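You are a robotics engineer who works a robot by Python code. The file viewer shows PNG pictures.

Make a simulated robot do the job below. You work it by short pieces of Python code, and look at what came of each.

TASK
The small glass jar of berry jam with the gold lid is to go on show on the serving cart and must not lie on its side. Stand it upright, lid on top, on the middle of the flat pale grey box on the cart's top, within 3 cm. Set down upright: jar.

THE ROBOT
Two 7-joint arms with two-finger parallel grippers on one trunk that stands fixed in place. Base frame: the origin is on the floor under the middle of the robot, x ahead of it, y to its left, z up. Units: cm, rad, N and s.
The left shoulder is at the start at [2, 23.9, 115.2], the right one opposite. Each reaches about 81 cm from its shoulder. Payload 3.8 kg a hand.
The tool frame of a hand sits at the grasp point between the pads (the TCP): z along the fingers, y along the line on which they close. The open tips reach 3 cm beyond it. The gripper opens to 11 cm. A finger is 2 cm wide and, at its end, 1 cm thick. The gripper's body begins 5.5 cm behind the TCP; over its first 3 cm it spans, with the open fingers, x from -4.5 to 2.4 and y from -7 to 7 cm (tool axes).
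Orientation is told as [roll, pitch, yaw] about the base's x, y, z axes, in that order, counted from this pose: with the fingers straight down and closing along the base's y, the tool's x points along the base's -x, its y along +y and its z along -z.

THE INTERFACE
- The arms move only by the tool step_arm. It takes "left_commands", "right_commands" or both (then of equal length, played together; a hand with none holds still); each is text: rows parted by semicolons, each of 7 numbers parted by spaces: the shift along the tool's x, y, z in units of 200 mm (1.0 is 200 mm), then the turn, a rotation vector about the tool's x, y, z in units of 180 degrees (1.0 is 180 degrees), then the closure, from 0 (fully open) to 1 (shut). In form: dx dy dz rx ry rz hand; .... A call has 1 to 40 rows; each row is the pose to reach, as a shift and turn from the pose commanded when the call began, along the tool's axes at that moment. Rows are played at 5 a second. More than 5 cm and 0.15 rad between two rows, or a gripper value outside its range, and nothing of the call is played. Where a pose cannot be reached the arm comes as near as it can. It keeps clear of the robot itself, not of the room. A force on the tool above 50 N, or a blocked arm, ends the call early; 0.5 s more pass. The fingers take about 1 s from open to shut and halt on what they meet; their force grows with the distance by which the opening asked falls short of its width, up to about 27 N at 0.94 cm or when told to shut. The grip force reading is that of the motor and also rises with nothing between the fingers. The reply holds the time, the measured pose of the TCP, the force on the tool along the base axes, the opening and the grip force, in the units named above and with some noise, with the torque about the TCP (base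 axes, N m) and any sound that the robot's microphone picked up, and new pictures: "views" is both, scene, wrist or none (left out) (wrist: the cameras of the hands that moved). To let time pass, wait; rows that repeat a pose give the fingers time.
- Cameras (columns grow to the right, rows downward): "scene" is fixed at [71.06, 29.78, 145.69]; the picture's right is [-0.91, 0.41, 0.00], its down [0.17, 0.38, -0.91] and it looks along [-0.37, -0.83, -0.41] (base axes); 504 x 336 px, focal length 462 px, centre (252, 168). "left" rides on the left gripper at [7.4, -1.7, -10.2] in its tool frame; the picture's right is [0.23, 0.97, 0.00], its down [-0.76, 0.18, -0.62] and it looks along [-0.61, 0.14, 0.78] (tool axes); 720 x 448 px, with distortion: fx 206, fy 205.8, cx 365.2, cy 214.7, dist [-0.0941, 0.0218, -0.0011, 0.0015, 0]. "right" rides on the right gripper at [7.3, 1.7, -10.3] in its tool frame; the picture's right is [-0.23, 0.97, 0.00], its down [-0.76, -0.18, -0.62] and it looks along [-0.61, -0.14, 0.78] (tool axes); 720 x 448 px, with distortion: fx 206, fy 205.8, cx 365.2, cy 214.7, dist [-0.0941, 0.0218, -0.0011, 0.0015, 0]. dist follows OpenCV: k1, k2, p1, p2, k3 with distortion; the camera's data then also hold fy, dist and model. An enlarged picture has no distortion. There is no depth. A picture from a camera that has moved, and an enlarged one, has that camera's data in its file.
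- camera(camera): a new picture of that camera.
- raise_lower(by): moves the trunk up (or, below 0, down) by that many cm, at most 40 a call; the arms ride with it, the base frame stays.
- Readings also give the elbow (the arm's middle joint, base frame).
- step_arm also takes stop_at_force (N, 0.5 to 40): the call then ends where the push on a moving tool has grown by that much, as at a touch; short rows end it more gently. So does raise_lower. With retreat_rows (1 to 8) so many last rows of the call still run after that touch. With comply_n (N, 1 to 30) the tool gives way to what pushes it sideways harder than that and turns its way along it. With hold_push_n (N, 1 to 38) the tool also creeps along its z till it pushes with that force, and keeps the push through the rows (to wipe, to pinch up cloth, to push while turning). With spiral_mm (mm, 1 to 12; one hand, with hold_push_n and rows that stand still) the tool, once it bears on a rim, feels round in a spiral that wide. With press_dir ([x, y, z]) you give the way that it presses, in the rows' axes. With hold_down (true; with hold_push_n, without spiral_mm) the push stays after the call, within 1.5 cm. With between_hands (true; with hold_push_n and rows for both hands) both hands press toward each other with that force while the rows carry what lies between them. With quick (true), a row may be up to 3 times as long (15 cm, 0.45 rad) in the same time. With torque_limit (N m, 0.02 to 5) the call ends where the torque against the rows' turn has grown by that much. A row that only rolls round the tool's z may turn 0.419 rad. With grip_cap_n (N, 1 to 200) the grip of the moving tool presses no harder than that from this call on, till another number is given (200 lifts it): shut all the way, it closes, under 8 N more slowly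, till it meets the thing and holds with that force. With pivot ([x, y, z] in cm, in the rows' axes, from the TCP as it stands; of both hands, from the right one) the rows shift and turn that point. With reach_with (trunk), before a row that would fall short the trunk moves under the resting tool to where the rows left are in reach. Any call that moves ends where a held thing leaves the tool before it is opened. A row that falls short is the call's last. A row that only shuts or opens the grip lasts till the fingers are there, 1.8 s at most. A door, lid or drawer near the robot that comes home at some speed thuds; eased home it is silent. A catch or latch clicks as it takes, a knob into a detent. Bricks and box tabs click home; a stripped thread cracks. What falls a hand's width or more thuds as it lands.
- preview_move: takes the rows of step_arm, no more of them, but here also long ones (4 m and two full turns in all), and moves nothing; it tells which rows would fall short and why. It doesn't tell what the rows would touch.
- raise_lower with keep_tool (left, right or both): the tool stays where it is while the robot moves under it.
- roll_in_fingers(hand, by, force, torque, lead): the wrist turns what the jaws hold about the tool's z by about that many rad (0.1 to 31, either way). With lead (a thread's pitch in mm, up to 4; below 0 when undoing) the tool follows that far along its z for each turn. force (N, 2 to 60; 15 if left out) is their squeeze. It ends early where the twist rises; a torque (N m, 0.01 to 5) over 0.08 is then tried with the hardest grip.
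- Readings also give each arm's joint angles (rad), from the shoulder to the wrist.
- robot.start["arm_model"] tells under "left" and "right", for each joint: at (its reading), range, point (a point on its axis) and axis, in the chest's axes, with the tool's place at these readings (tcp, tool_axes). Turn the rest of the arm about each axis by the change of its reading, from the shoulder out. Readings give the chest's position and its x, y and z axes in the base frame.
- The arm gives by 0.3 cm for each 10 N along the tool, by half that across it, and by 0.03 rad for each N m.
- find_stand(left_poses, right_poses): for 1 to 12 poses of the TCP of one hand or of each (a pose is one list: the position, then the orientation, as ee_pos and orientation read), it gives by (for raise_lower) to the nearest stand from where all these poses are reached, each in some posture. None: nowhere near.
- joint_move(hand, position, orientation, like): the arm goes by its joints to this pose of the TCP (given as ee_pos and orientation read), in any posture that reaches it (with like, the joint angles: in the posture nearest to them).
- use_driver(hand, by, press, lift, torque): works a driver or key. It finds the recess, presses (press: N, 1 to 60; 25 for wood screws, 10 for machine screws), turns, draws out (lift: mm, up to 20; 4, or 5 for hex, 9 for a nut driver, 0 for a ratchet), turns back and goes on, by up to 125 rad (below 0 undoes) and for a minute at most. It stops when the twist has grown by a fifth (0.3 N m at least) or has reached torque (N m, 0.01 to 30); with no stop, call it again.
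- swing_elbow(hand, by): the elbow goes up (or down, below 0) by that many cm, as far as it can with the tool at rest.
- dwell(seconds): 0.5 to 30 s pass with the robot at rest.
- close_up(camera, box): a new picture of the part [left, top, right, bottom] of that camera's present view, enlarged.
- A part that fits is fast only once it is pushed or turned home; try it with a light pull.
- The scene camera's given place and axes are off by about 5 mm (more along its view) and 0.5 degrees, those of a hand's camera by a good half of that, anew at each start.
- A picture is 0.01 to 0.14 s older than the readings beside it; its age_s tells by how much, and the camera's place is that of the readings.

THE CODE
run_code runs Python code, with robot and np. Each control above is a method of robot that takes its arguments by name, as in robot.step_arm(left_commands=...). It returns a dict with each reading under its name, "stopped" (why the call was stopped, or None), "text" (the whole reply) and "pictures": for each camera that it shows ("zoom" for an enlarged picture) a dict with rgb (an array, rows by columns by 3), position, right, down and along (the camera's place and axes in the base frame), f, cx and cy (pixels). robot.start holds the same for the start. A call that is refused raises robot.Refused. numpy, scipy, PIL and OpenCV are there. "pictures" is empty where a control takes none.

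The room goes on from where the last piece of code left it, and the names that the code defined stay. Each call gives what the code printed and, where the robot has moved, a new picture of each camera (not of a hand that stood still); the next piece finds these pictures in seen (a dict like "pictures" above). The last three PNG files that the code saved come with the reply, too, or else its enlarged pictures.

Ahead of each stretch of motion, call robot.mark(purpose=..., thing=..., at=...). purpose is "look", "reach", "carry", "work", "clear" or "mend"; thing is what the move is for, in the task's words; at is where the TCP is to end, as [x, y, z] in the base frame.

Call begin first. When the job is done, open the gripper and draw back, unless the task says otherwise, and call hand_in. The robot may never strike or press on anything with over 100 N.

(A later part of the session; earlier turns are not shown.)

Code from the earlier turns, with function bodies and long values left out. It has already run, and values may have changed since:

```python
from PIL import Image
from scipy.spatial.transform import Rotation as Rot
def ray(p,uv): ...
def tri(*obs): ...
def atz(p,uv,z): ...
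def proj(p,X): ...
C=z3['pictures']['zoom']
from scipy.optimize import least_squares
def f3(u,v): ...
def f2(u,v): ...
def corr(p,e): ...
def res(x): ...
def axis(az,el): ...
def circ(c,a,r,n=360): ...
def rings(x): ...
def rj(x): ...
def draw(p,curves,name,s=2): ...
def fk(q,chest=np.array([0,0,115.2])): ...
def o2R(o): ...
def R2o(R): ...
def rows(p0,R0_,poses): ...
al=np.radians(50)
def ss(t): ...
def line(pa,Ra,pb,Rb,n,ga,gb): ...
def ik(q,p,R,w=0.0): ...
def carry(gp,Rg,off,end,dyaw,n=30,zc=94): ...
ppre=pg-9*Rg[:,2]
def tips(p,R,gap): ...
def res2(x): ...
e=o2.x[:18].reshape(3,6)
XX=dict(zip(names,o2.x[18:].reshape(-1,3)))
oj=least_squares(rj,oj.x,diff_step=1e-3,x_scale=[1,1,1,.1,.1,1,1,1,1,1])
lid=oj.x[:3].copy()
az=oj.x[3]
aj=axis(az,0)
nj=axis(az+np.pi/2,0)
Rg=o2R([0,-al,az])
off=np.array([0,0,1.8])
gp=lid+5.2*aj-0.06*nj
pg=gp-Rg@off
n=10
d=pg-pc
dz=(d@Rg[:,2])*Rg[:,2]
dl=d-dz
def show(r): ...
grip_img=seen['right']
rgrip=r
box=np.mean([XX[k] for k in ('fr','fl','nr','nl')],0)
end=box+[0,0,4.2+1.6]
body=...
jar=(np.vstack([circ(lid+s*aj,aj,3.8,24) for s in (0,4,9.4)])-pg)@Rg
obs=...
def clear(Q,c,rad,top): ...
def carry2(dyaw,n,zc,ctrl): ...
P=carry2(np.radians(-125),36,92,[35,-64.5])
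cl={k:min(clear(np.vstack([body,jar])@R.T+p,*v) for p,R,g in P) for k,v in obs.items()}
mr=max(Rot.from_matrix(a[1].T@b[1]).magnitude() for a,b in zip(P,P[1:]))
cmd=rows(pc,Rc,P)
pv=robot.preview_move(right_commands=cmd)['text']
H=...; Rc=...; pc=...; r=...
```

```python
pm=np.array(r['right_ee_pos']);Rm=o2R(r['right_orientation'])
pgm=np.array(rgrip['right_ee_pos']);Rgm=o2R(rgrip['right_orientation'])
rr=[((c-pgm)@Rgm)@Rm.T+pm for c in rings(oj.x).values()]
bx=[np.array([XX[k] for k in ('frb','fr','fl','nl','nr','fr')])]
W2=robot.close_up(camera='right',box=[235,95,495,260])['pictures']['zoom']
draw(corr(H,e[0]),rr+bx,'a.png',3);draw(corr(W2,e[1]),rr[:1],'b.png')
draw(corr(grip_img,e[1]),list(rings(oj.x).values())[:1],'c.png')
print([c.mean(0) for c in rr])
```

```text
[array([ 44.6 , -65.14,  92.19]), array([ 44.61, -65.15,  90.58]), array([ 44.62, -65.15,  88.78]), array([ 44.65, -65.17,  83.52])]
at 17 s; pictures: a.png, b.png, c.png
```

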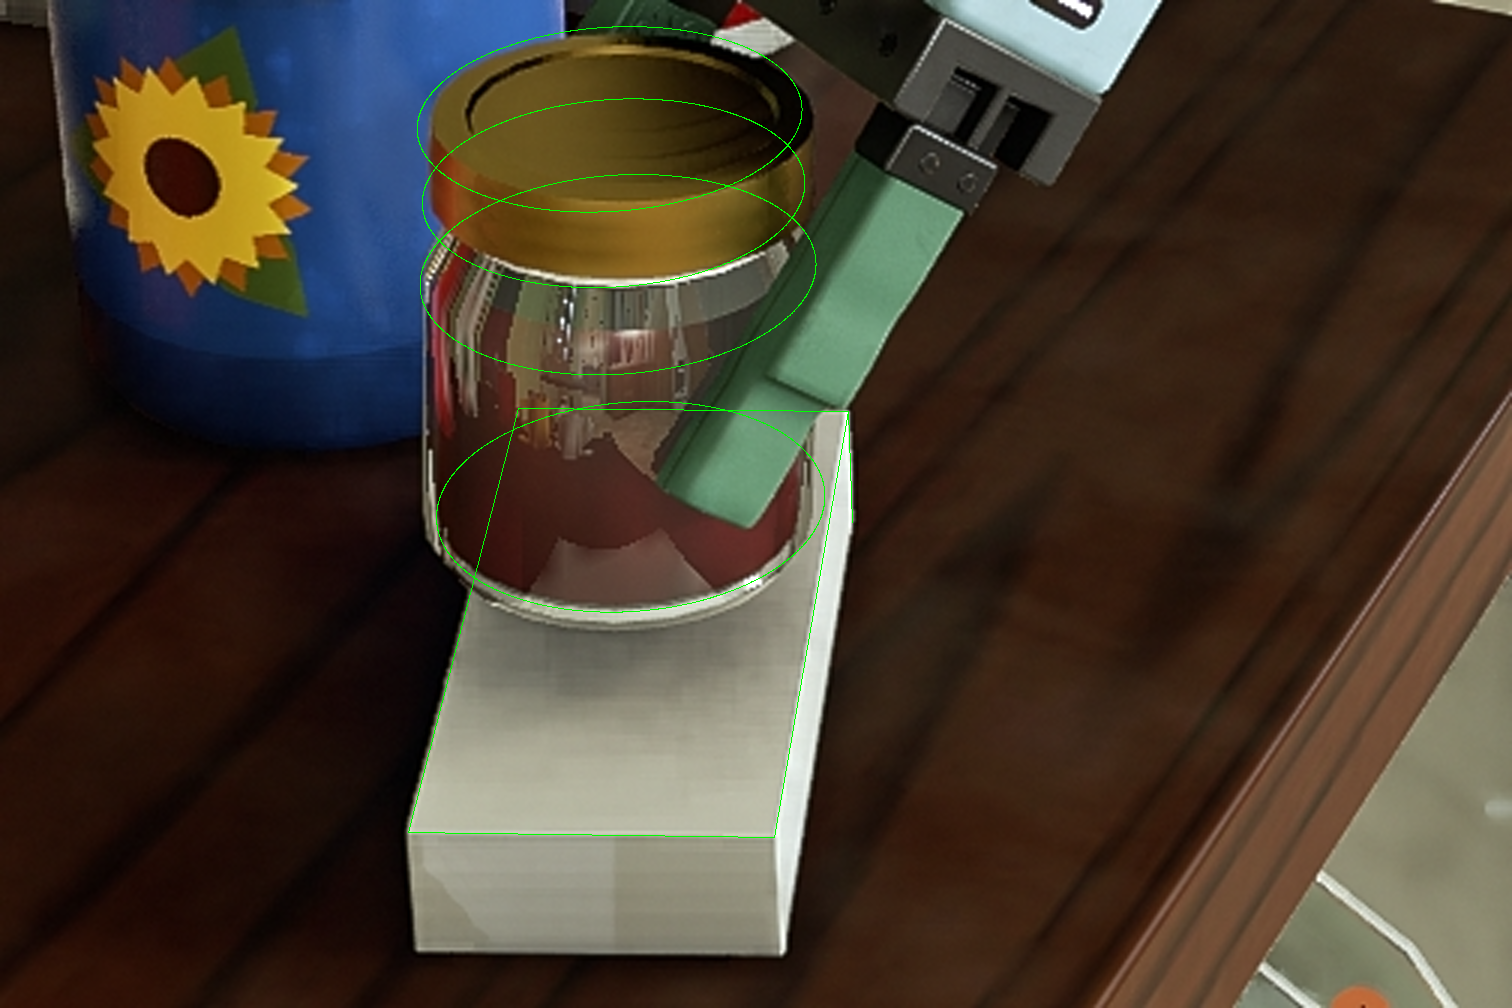

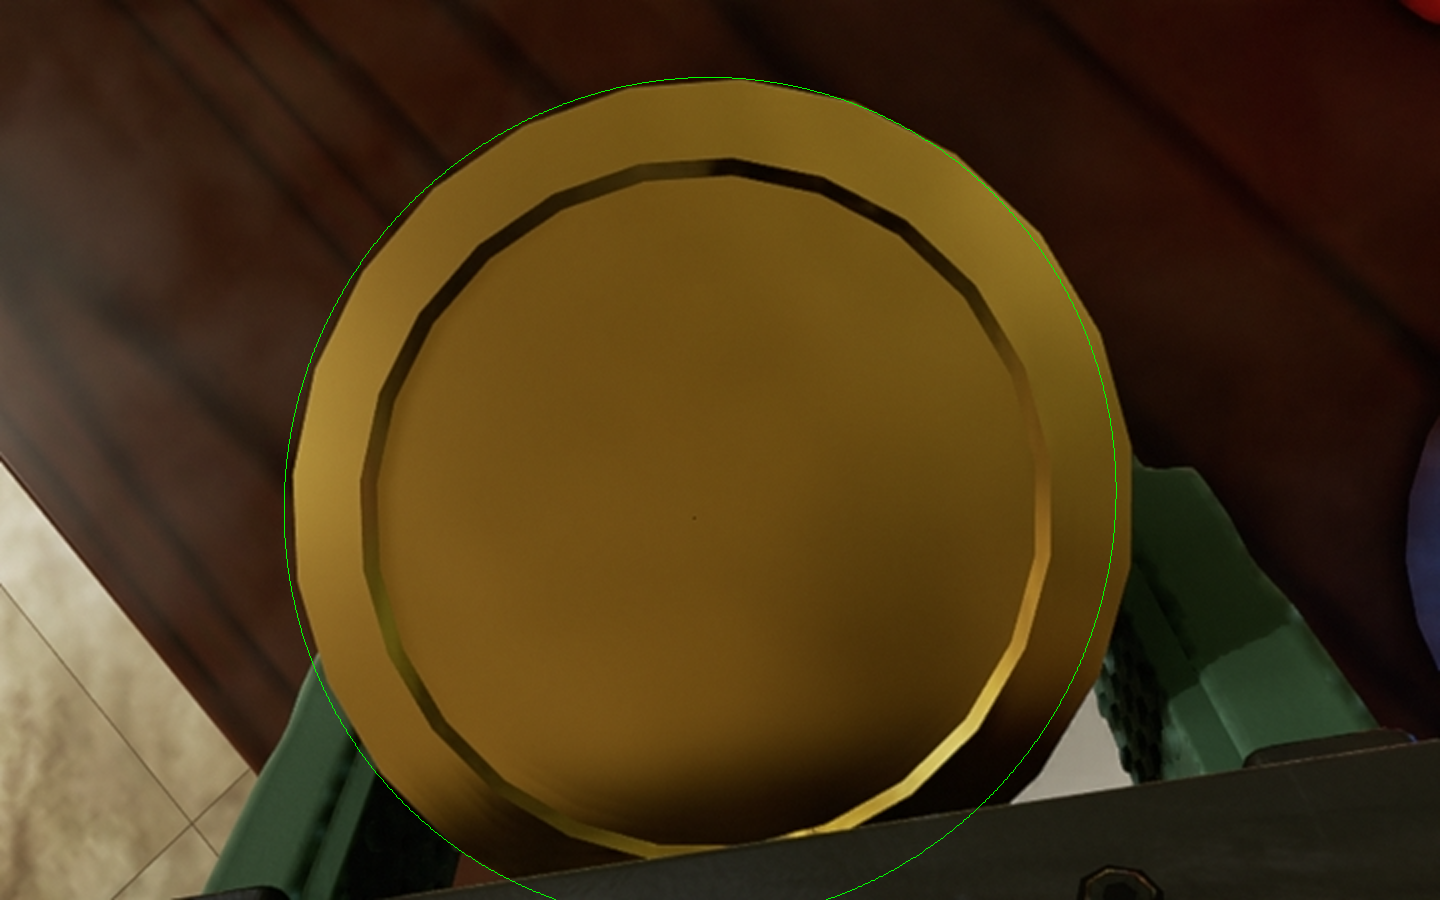

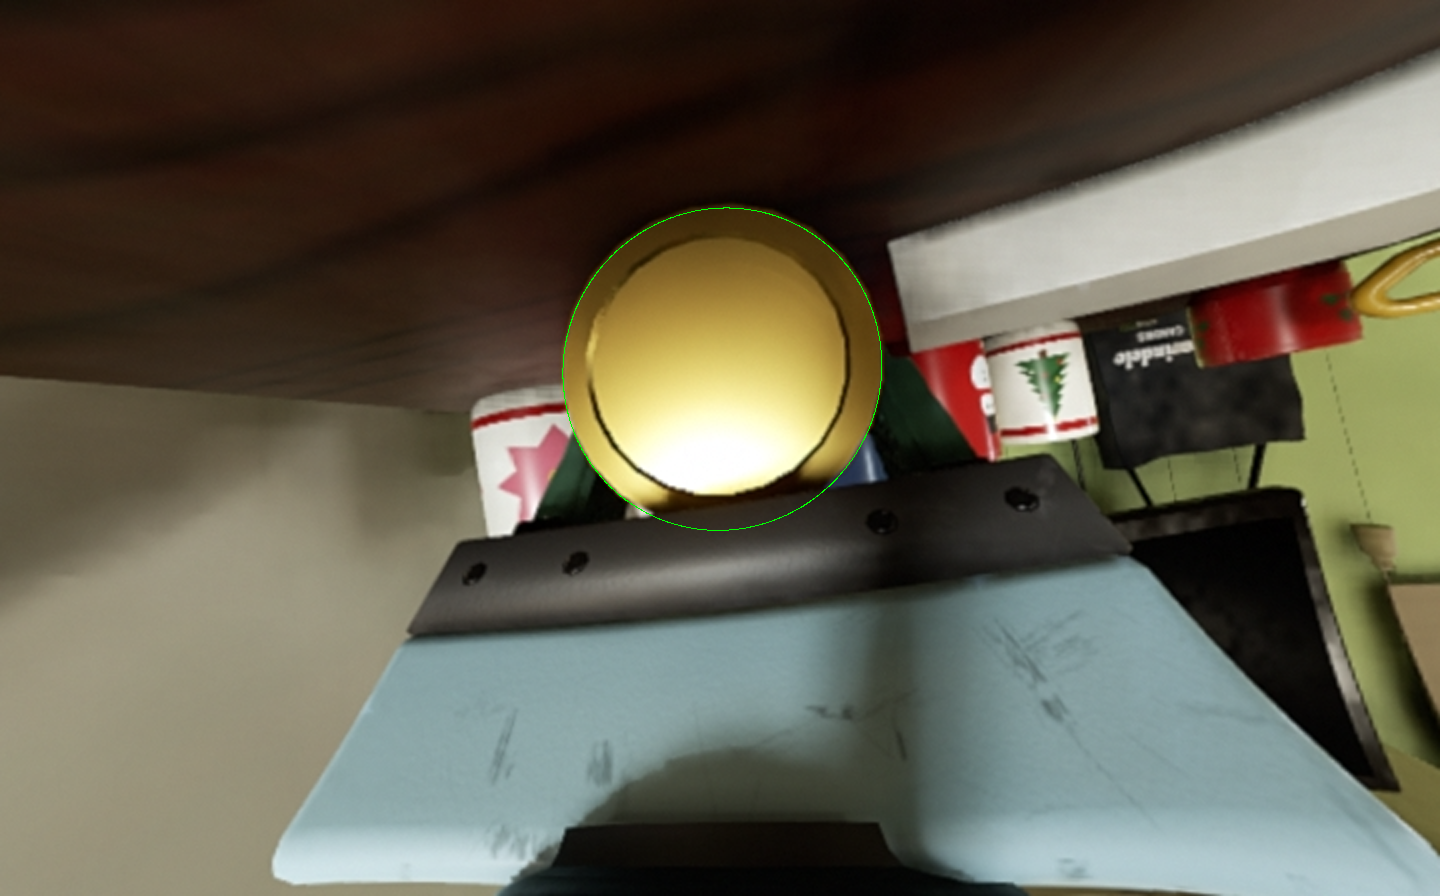

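```python
Hc=corr(H,e[0]);W2c=corr(W2,e[1])
def rings2(x):
    a=np.array([x[3],x[4],-1.]);a/=np.linalg.norm(a);c=x[:3];rl,hl,rb,s1,s2=oj.x[5:10]
    def ci(c,r):
        u=np.cross(a,[1,0,0]);u/=np.linalg.norm(u);v=np.cross(a,u);t=np.linspace(0,2*np.pi,4000)
        return c+r*(np.outer(np.cos(t),u)+np.outer(np.sin(t),v))
    return {'top':ci(c,rl),'lb':ci(c+a*hl,rl),'sh':ci(c+a*s1,rb),'bt':ci(c+a*s2,rb)},a
ob2=[(W2c,'top',[f2(*q) for q in [(741,80),(527,126),(363,268),(293,476),(328,683),(956,155),(1100,334),(1131,447),(1130,567),(1097,682)]]),
(Hc,'top',[f3(*q) for q in [(431,128),(625,36),(813,112),(620,203)]]),
(Hc,'lb',[f3(*q) for q in [(610,279),(500,259),(730,262),(433,200)]]),
(Hc,'sh',[f3(421,290)]),(Hc,'bt',[f3(425,520),f3(815,505),f3(615,609)])]
def rj2(x):
    R,a=rings2(x);r=[]
    for p,k,uvs in ob2:
        Q=proj(p,R[k]);m=Q.mean(0)
        for uv in uvs:
            d=np.linalg.norm(Q-uv,axis=1);i=min(d.argmin(),len(Q)-2);t=Q[i+1]-Q[i];t/=np.linalg.norm(t);w=uv-Q[i]
            r.append(t[0]*w[1]-t[1]*w[0])
    return r
of=least_squares(rj2,[44.6,-65.1,92.2,0.02,0.01]);a2=rings2(of.x)[1]
print(of.x,np.degrees(of.x[3:]),np.round(of.fun,1),'bottom',of.x[:3]+9.4*a2)
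draw(Hc,list(rings2(of.x)[0].values())+bx,'a.png',3)
```

```text
[ 44.45 -65.3   92.23   0.06   0.02] [3.25 1.08] [-0.6 -0.1 -1.6 -0.2  0.5 -0.7 -0.6 -0.6 -0.5 -0.7  2.1  3.3 -2.2 -1.9
 -1.4 -0.  -2.1  2.7  0.4  0.9 -1.4 -0.7] bottom [ 44.98 -65.12  82.85]
at 17 s; pictures: a.png
```

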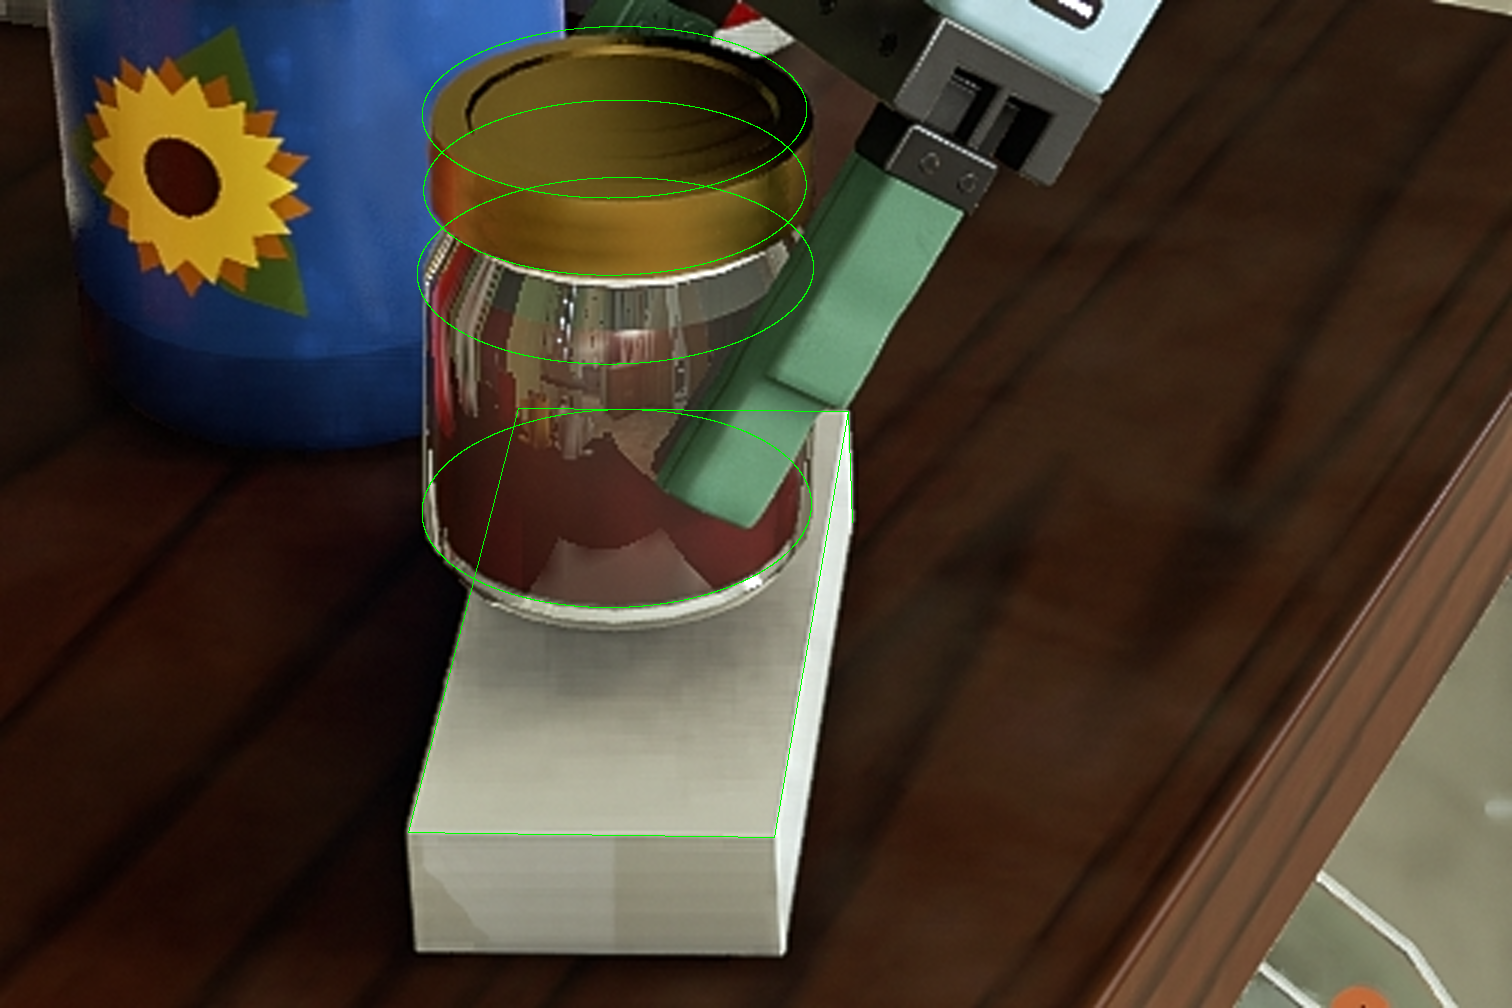

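```python
a3=np.array([np.tan(np.radians(3.8)),np.tan(np.radians(1.0)),-1]);a3/=np.linalg.norm(a3)
rvc=np.cross(a3,[0,0,-1.])
bot=of.x[:3]+9.4*a2
arm=pm-bot;err=pc-pm
P=[]
for i,dz in enumerate([.25,.6,.9,1.15,1.35,1.5,1.62,1.74,1.86,1.98,2.1,2.22,2.34,2.46]):
    s=ss((i+1)/4);Q=Rot.from_rotvec(rvc*s).as_matrix()
    b=bot+np.r_[(box-bot)[:2]*s,-dz]
    P.append((b+Q@arm+err,Q@Rc,1.0))
robot.mark(purpose='carry',thing='jar of berry jam',at=[float(v) for v in P[7][0]])
r=robot.step_arm(right_commands=rows(pc,Rc,P),stop_at_force=4);print(r['text']);print(P[7][0])
H=robot.close_up(camera='scene',box=[150,195,270,275])['pictures']['zoom']
```

```text
clock: 19.4
left_ee_pos: [47.28, -0.47, 116.47]
left_orientation: [0.0, 0.0, 0.002]
left_ft_force: [-0.5, 0.5, 0.2]
left_wrist_torque: [-0.02, -0.05, 0.0]
left_finger_gap: 11.01
left_gripper_force: 0.0
left_joint angles: [1.77, 0.052, -1.185, 1.154, 1.6, -2.011, 1.147]
left_elbow: [33.52, 22.95, 122.84]
right_ee_pos: [43.57, -65.11, 86.85]
right_orientation: [0.006, 0.628, -2.912]
right_ft_force: [-0.3, 0.6, -2.5]
right_wrist_torque: [-0.01, 0.02, 0.0]
right_finger_gap: 7.35
right_gripper_force: 26.8
right_joint angles: [1.072, 1.478, -1.459, 1.169, 2.182, -0.707, 2.281]
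right_elbow: [7.44, -55.83, 113.08]
right joints allow a turn about the tool's z of: [0.698, -5.236]
trunk travel left (down, up): [-24.9, 32.1]
chest position: [0.02, -0.01, 115.11]
chest axes: [[1.0, 0.0, -0.0001], [0.0, 1.0, 0.0001], [0.0001, -0.0001, 1.0]]
stopped in row 10 (right hand): the force on the tool changed by as much as was asked; the commanded pose now lies on the row's line, as far along as the tool got
[ 43.57 -65.02  86.68]
at 19 s; pictures: scene, right, 038_zoom.png
```

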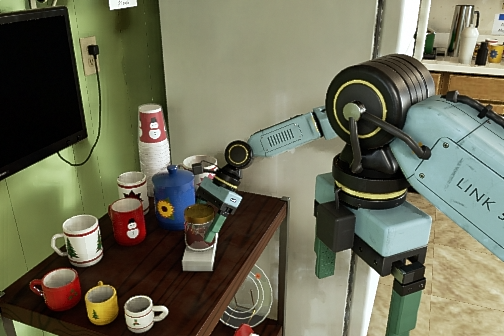

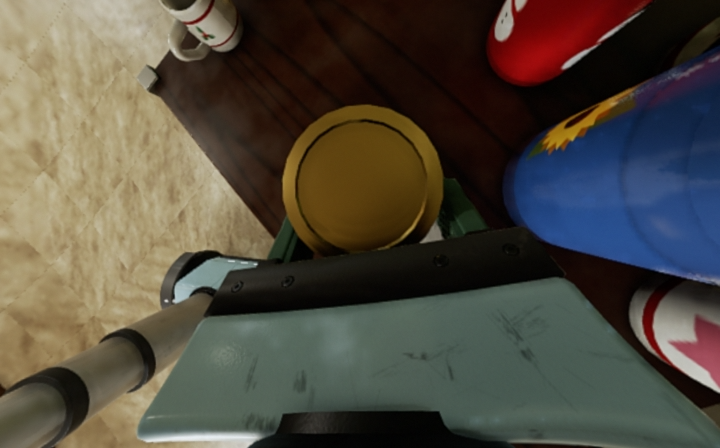

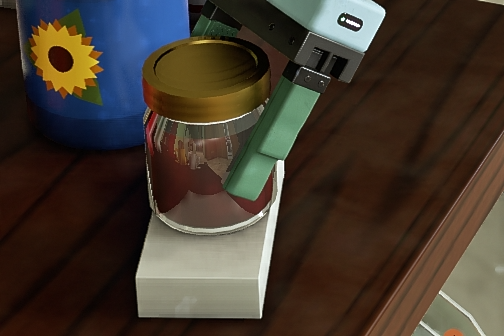

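```python
pc=np.array(r['right_ee_pos']);Rc=o2R(r['right_orientation'])
pe=pc-15*Rc[:,2]+[0,0,3]
dn=np.array([0,0,-0.05])
P=[(pc+dn,Rc,0.3),(pc+dn,Rc,0.0)]+line(pc+dn,Rc,pe,Rc,10,0,0)
cmd=rows(pc,Rc,P);pv=robot.preview_move(right_commands=cmd)['text'];print(pv)
if pv.startswith('every'):
    robot.mark(purpose='clear',thing='jar of berry jam',at=[float(v) for v in pe])
    r=robot.step_arm(right_commands=cmd);print(r['text'])
    H=robot.close_up(camera='scene',box=[150,195,270,275])['pictures']['zoom']
    W3=robot.close_up(camera='right',box=[250,95,490,255])['pictures']['zoom']
    up=np.array([0,0,1.])
    t=np.linspace(0,2*np.pi,200);ring=lambda h,rad:box+np.c_[rad*np.cos(t),rad*np.sin(t),np.full(200,h)]
    ideal=[ring(9.5,3.65),ring(.8,3.8)]
    draw(corr(H,e[0]),ideal+bx,'a.png',2);draw(corr(W3,e[1]),ideal+bx,'b.png',2)
    C2=robot.close_up(camera='scene',box=[0,90,320,336])['pictures']['zoom']
    Image.fromarray(np.hstack([C['rgb'],C2['rgb']])).save('c.png')
```

```text
every row is in reach
clock: 22.5
left_ee_pos: [47.27, -0.47, 116.47]
left_orientation: [0.0, 0.0, 0.002]
left_ft_force: [-0.5, 0.9, 0.6]
left_wrist_torque: [0.01, 0.01, 0.0]
left_finger_gap: 11.01
left_gripper_force: 0.1
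left_joint angles: [1.77, 0.052, -1.185, 1.154, 1.6, -2.011, 1.147]
left_elbow: [33.52, 22.95, 122.84]
right_ee_pos: [35.0, -67.14, 101.88]
right_orientation: [0.008, 0.629, -2.911]
right_ft_force: [0.3, 0.0, 0.4]
right_wrist_torque: [0.0, 0.01, 0.0]
right_finger_gap: 11.01
right_gripper_force: 0.0
right_joint angles: [1.162, 1.822, -1.234, 1.429, 2.075, -1.021, 2.414]
right_elbow: [-2.35, -55.78, 118.22]
right joints allow a turn about the tool's z of: [0.524, -5.411]
trunk travel left (down, up): [-24.9, 32.1]
chest position: [0.02, -0.0, 115.12]
chest axes: [[1.0, 0.0, -0.0001], [0.0, 1.0, 0.0], [0.0001, 0.0, 1.0]]
at 22 s; pictures: scene, right, a.png, b.png, c.png
```

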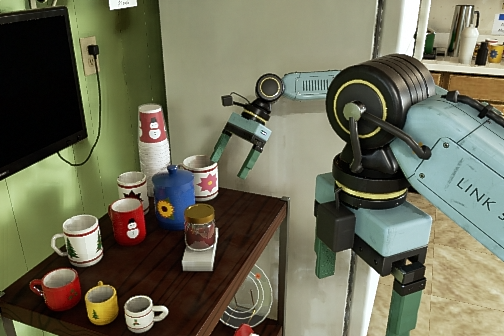

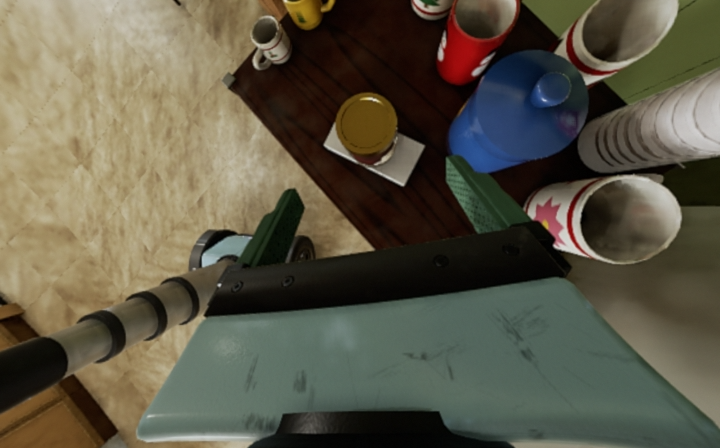

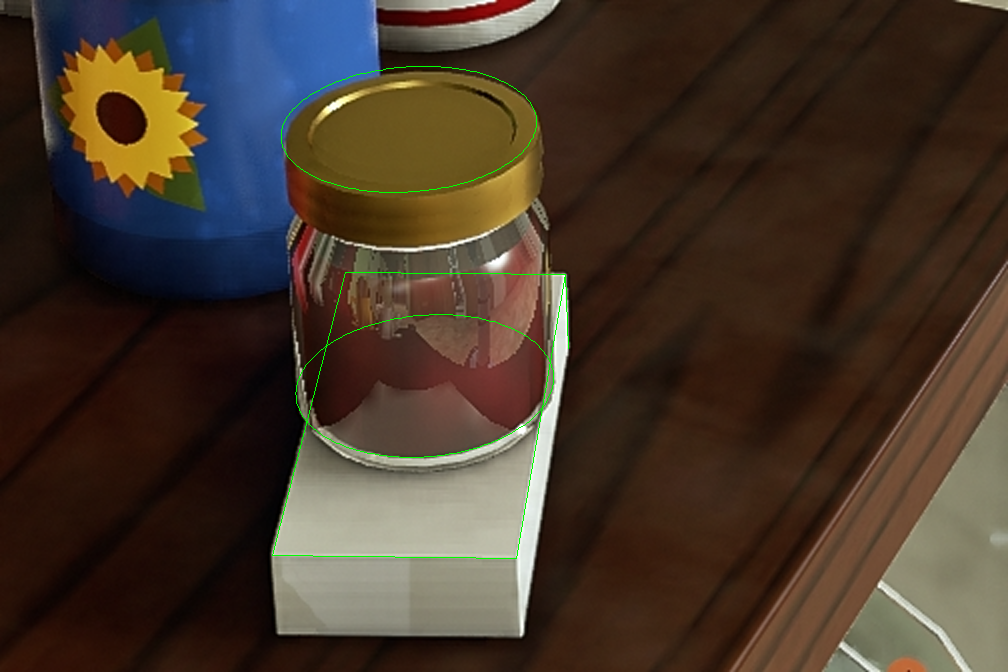

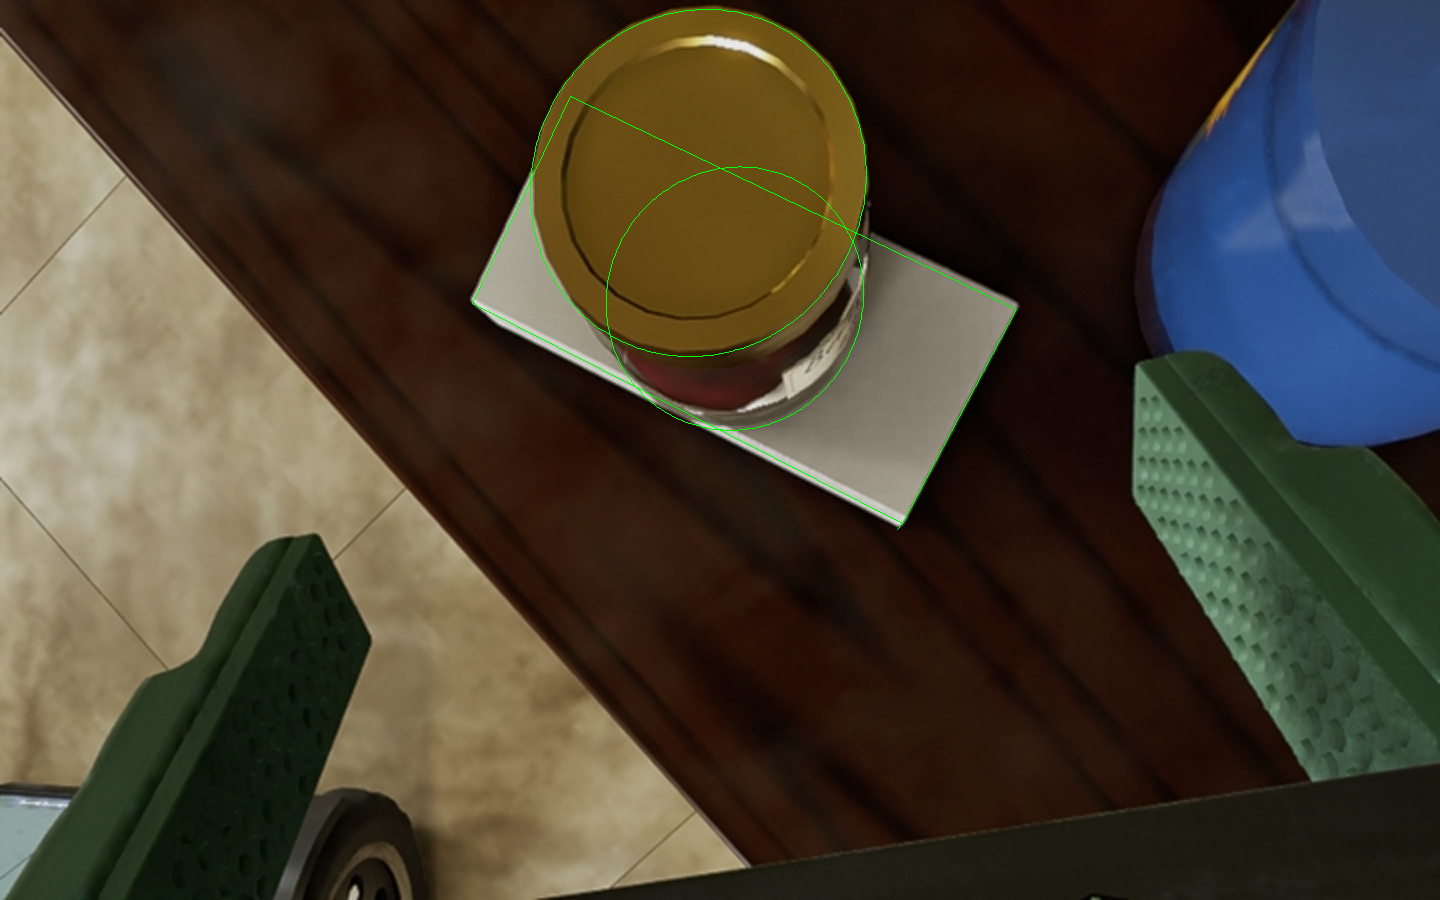

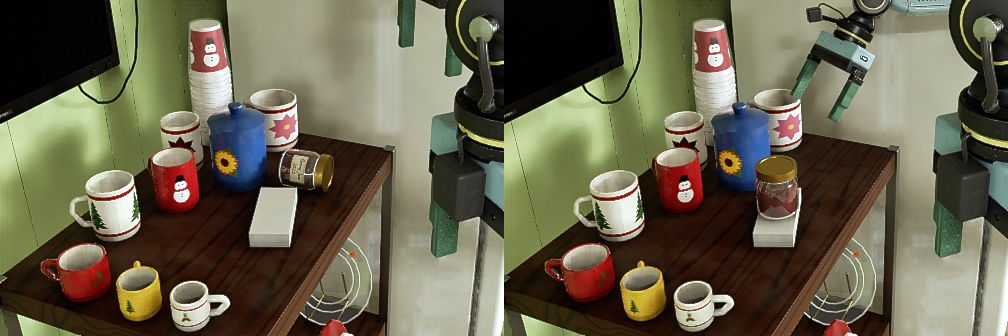

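Request:
hand_in()

```text
Handed in.
```

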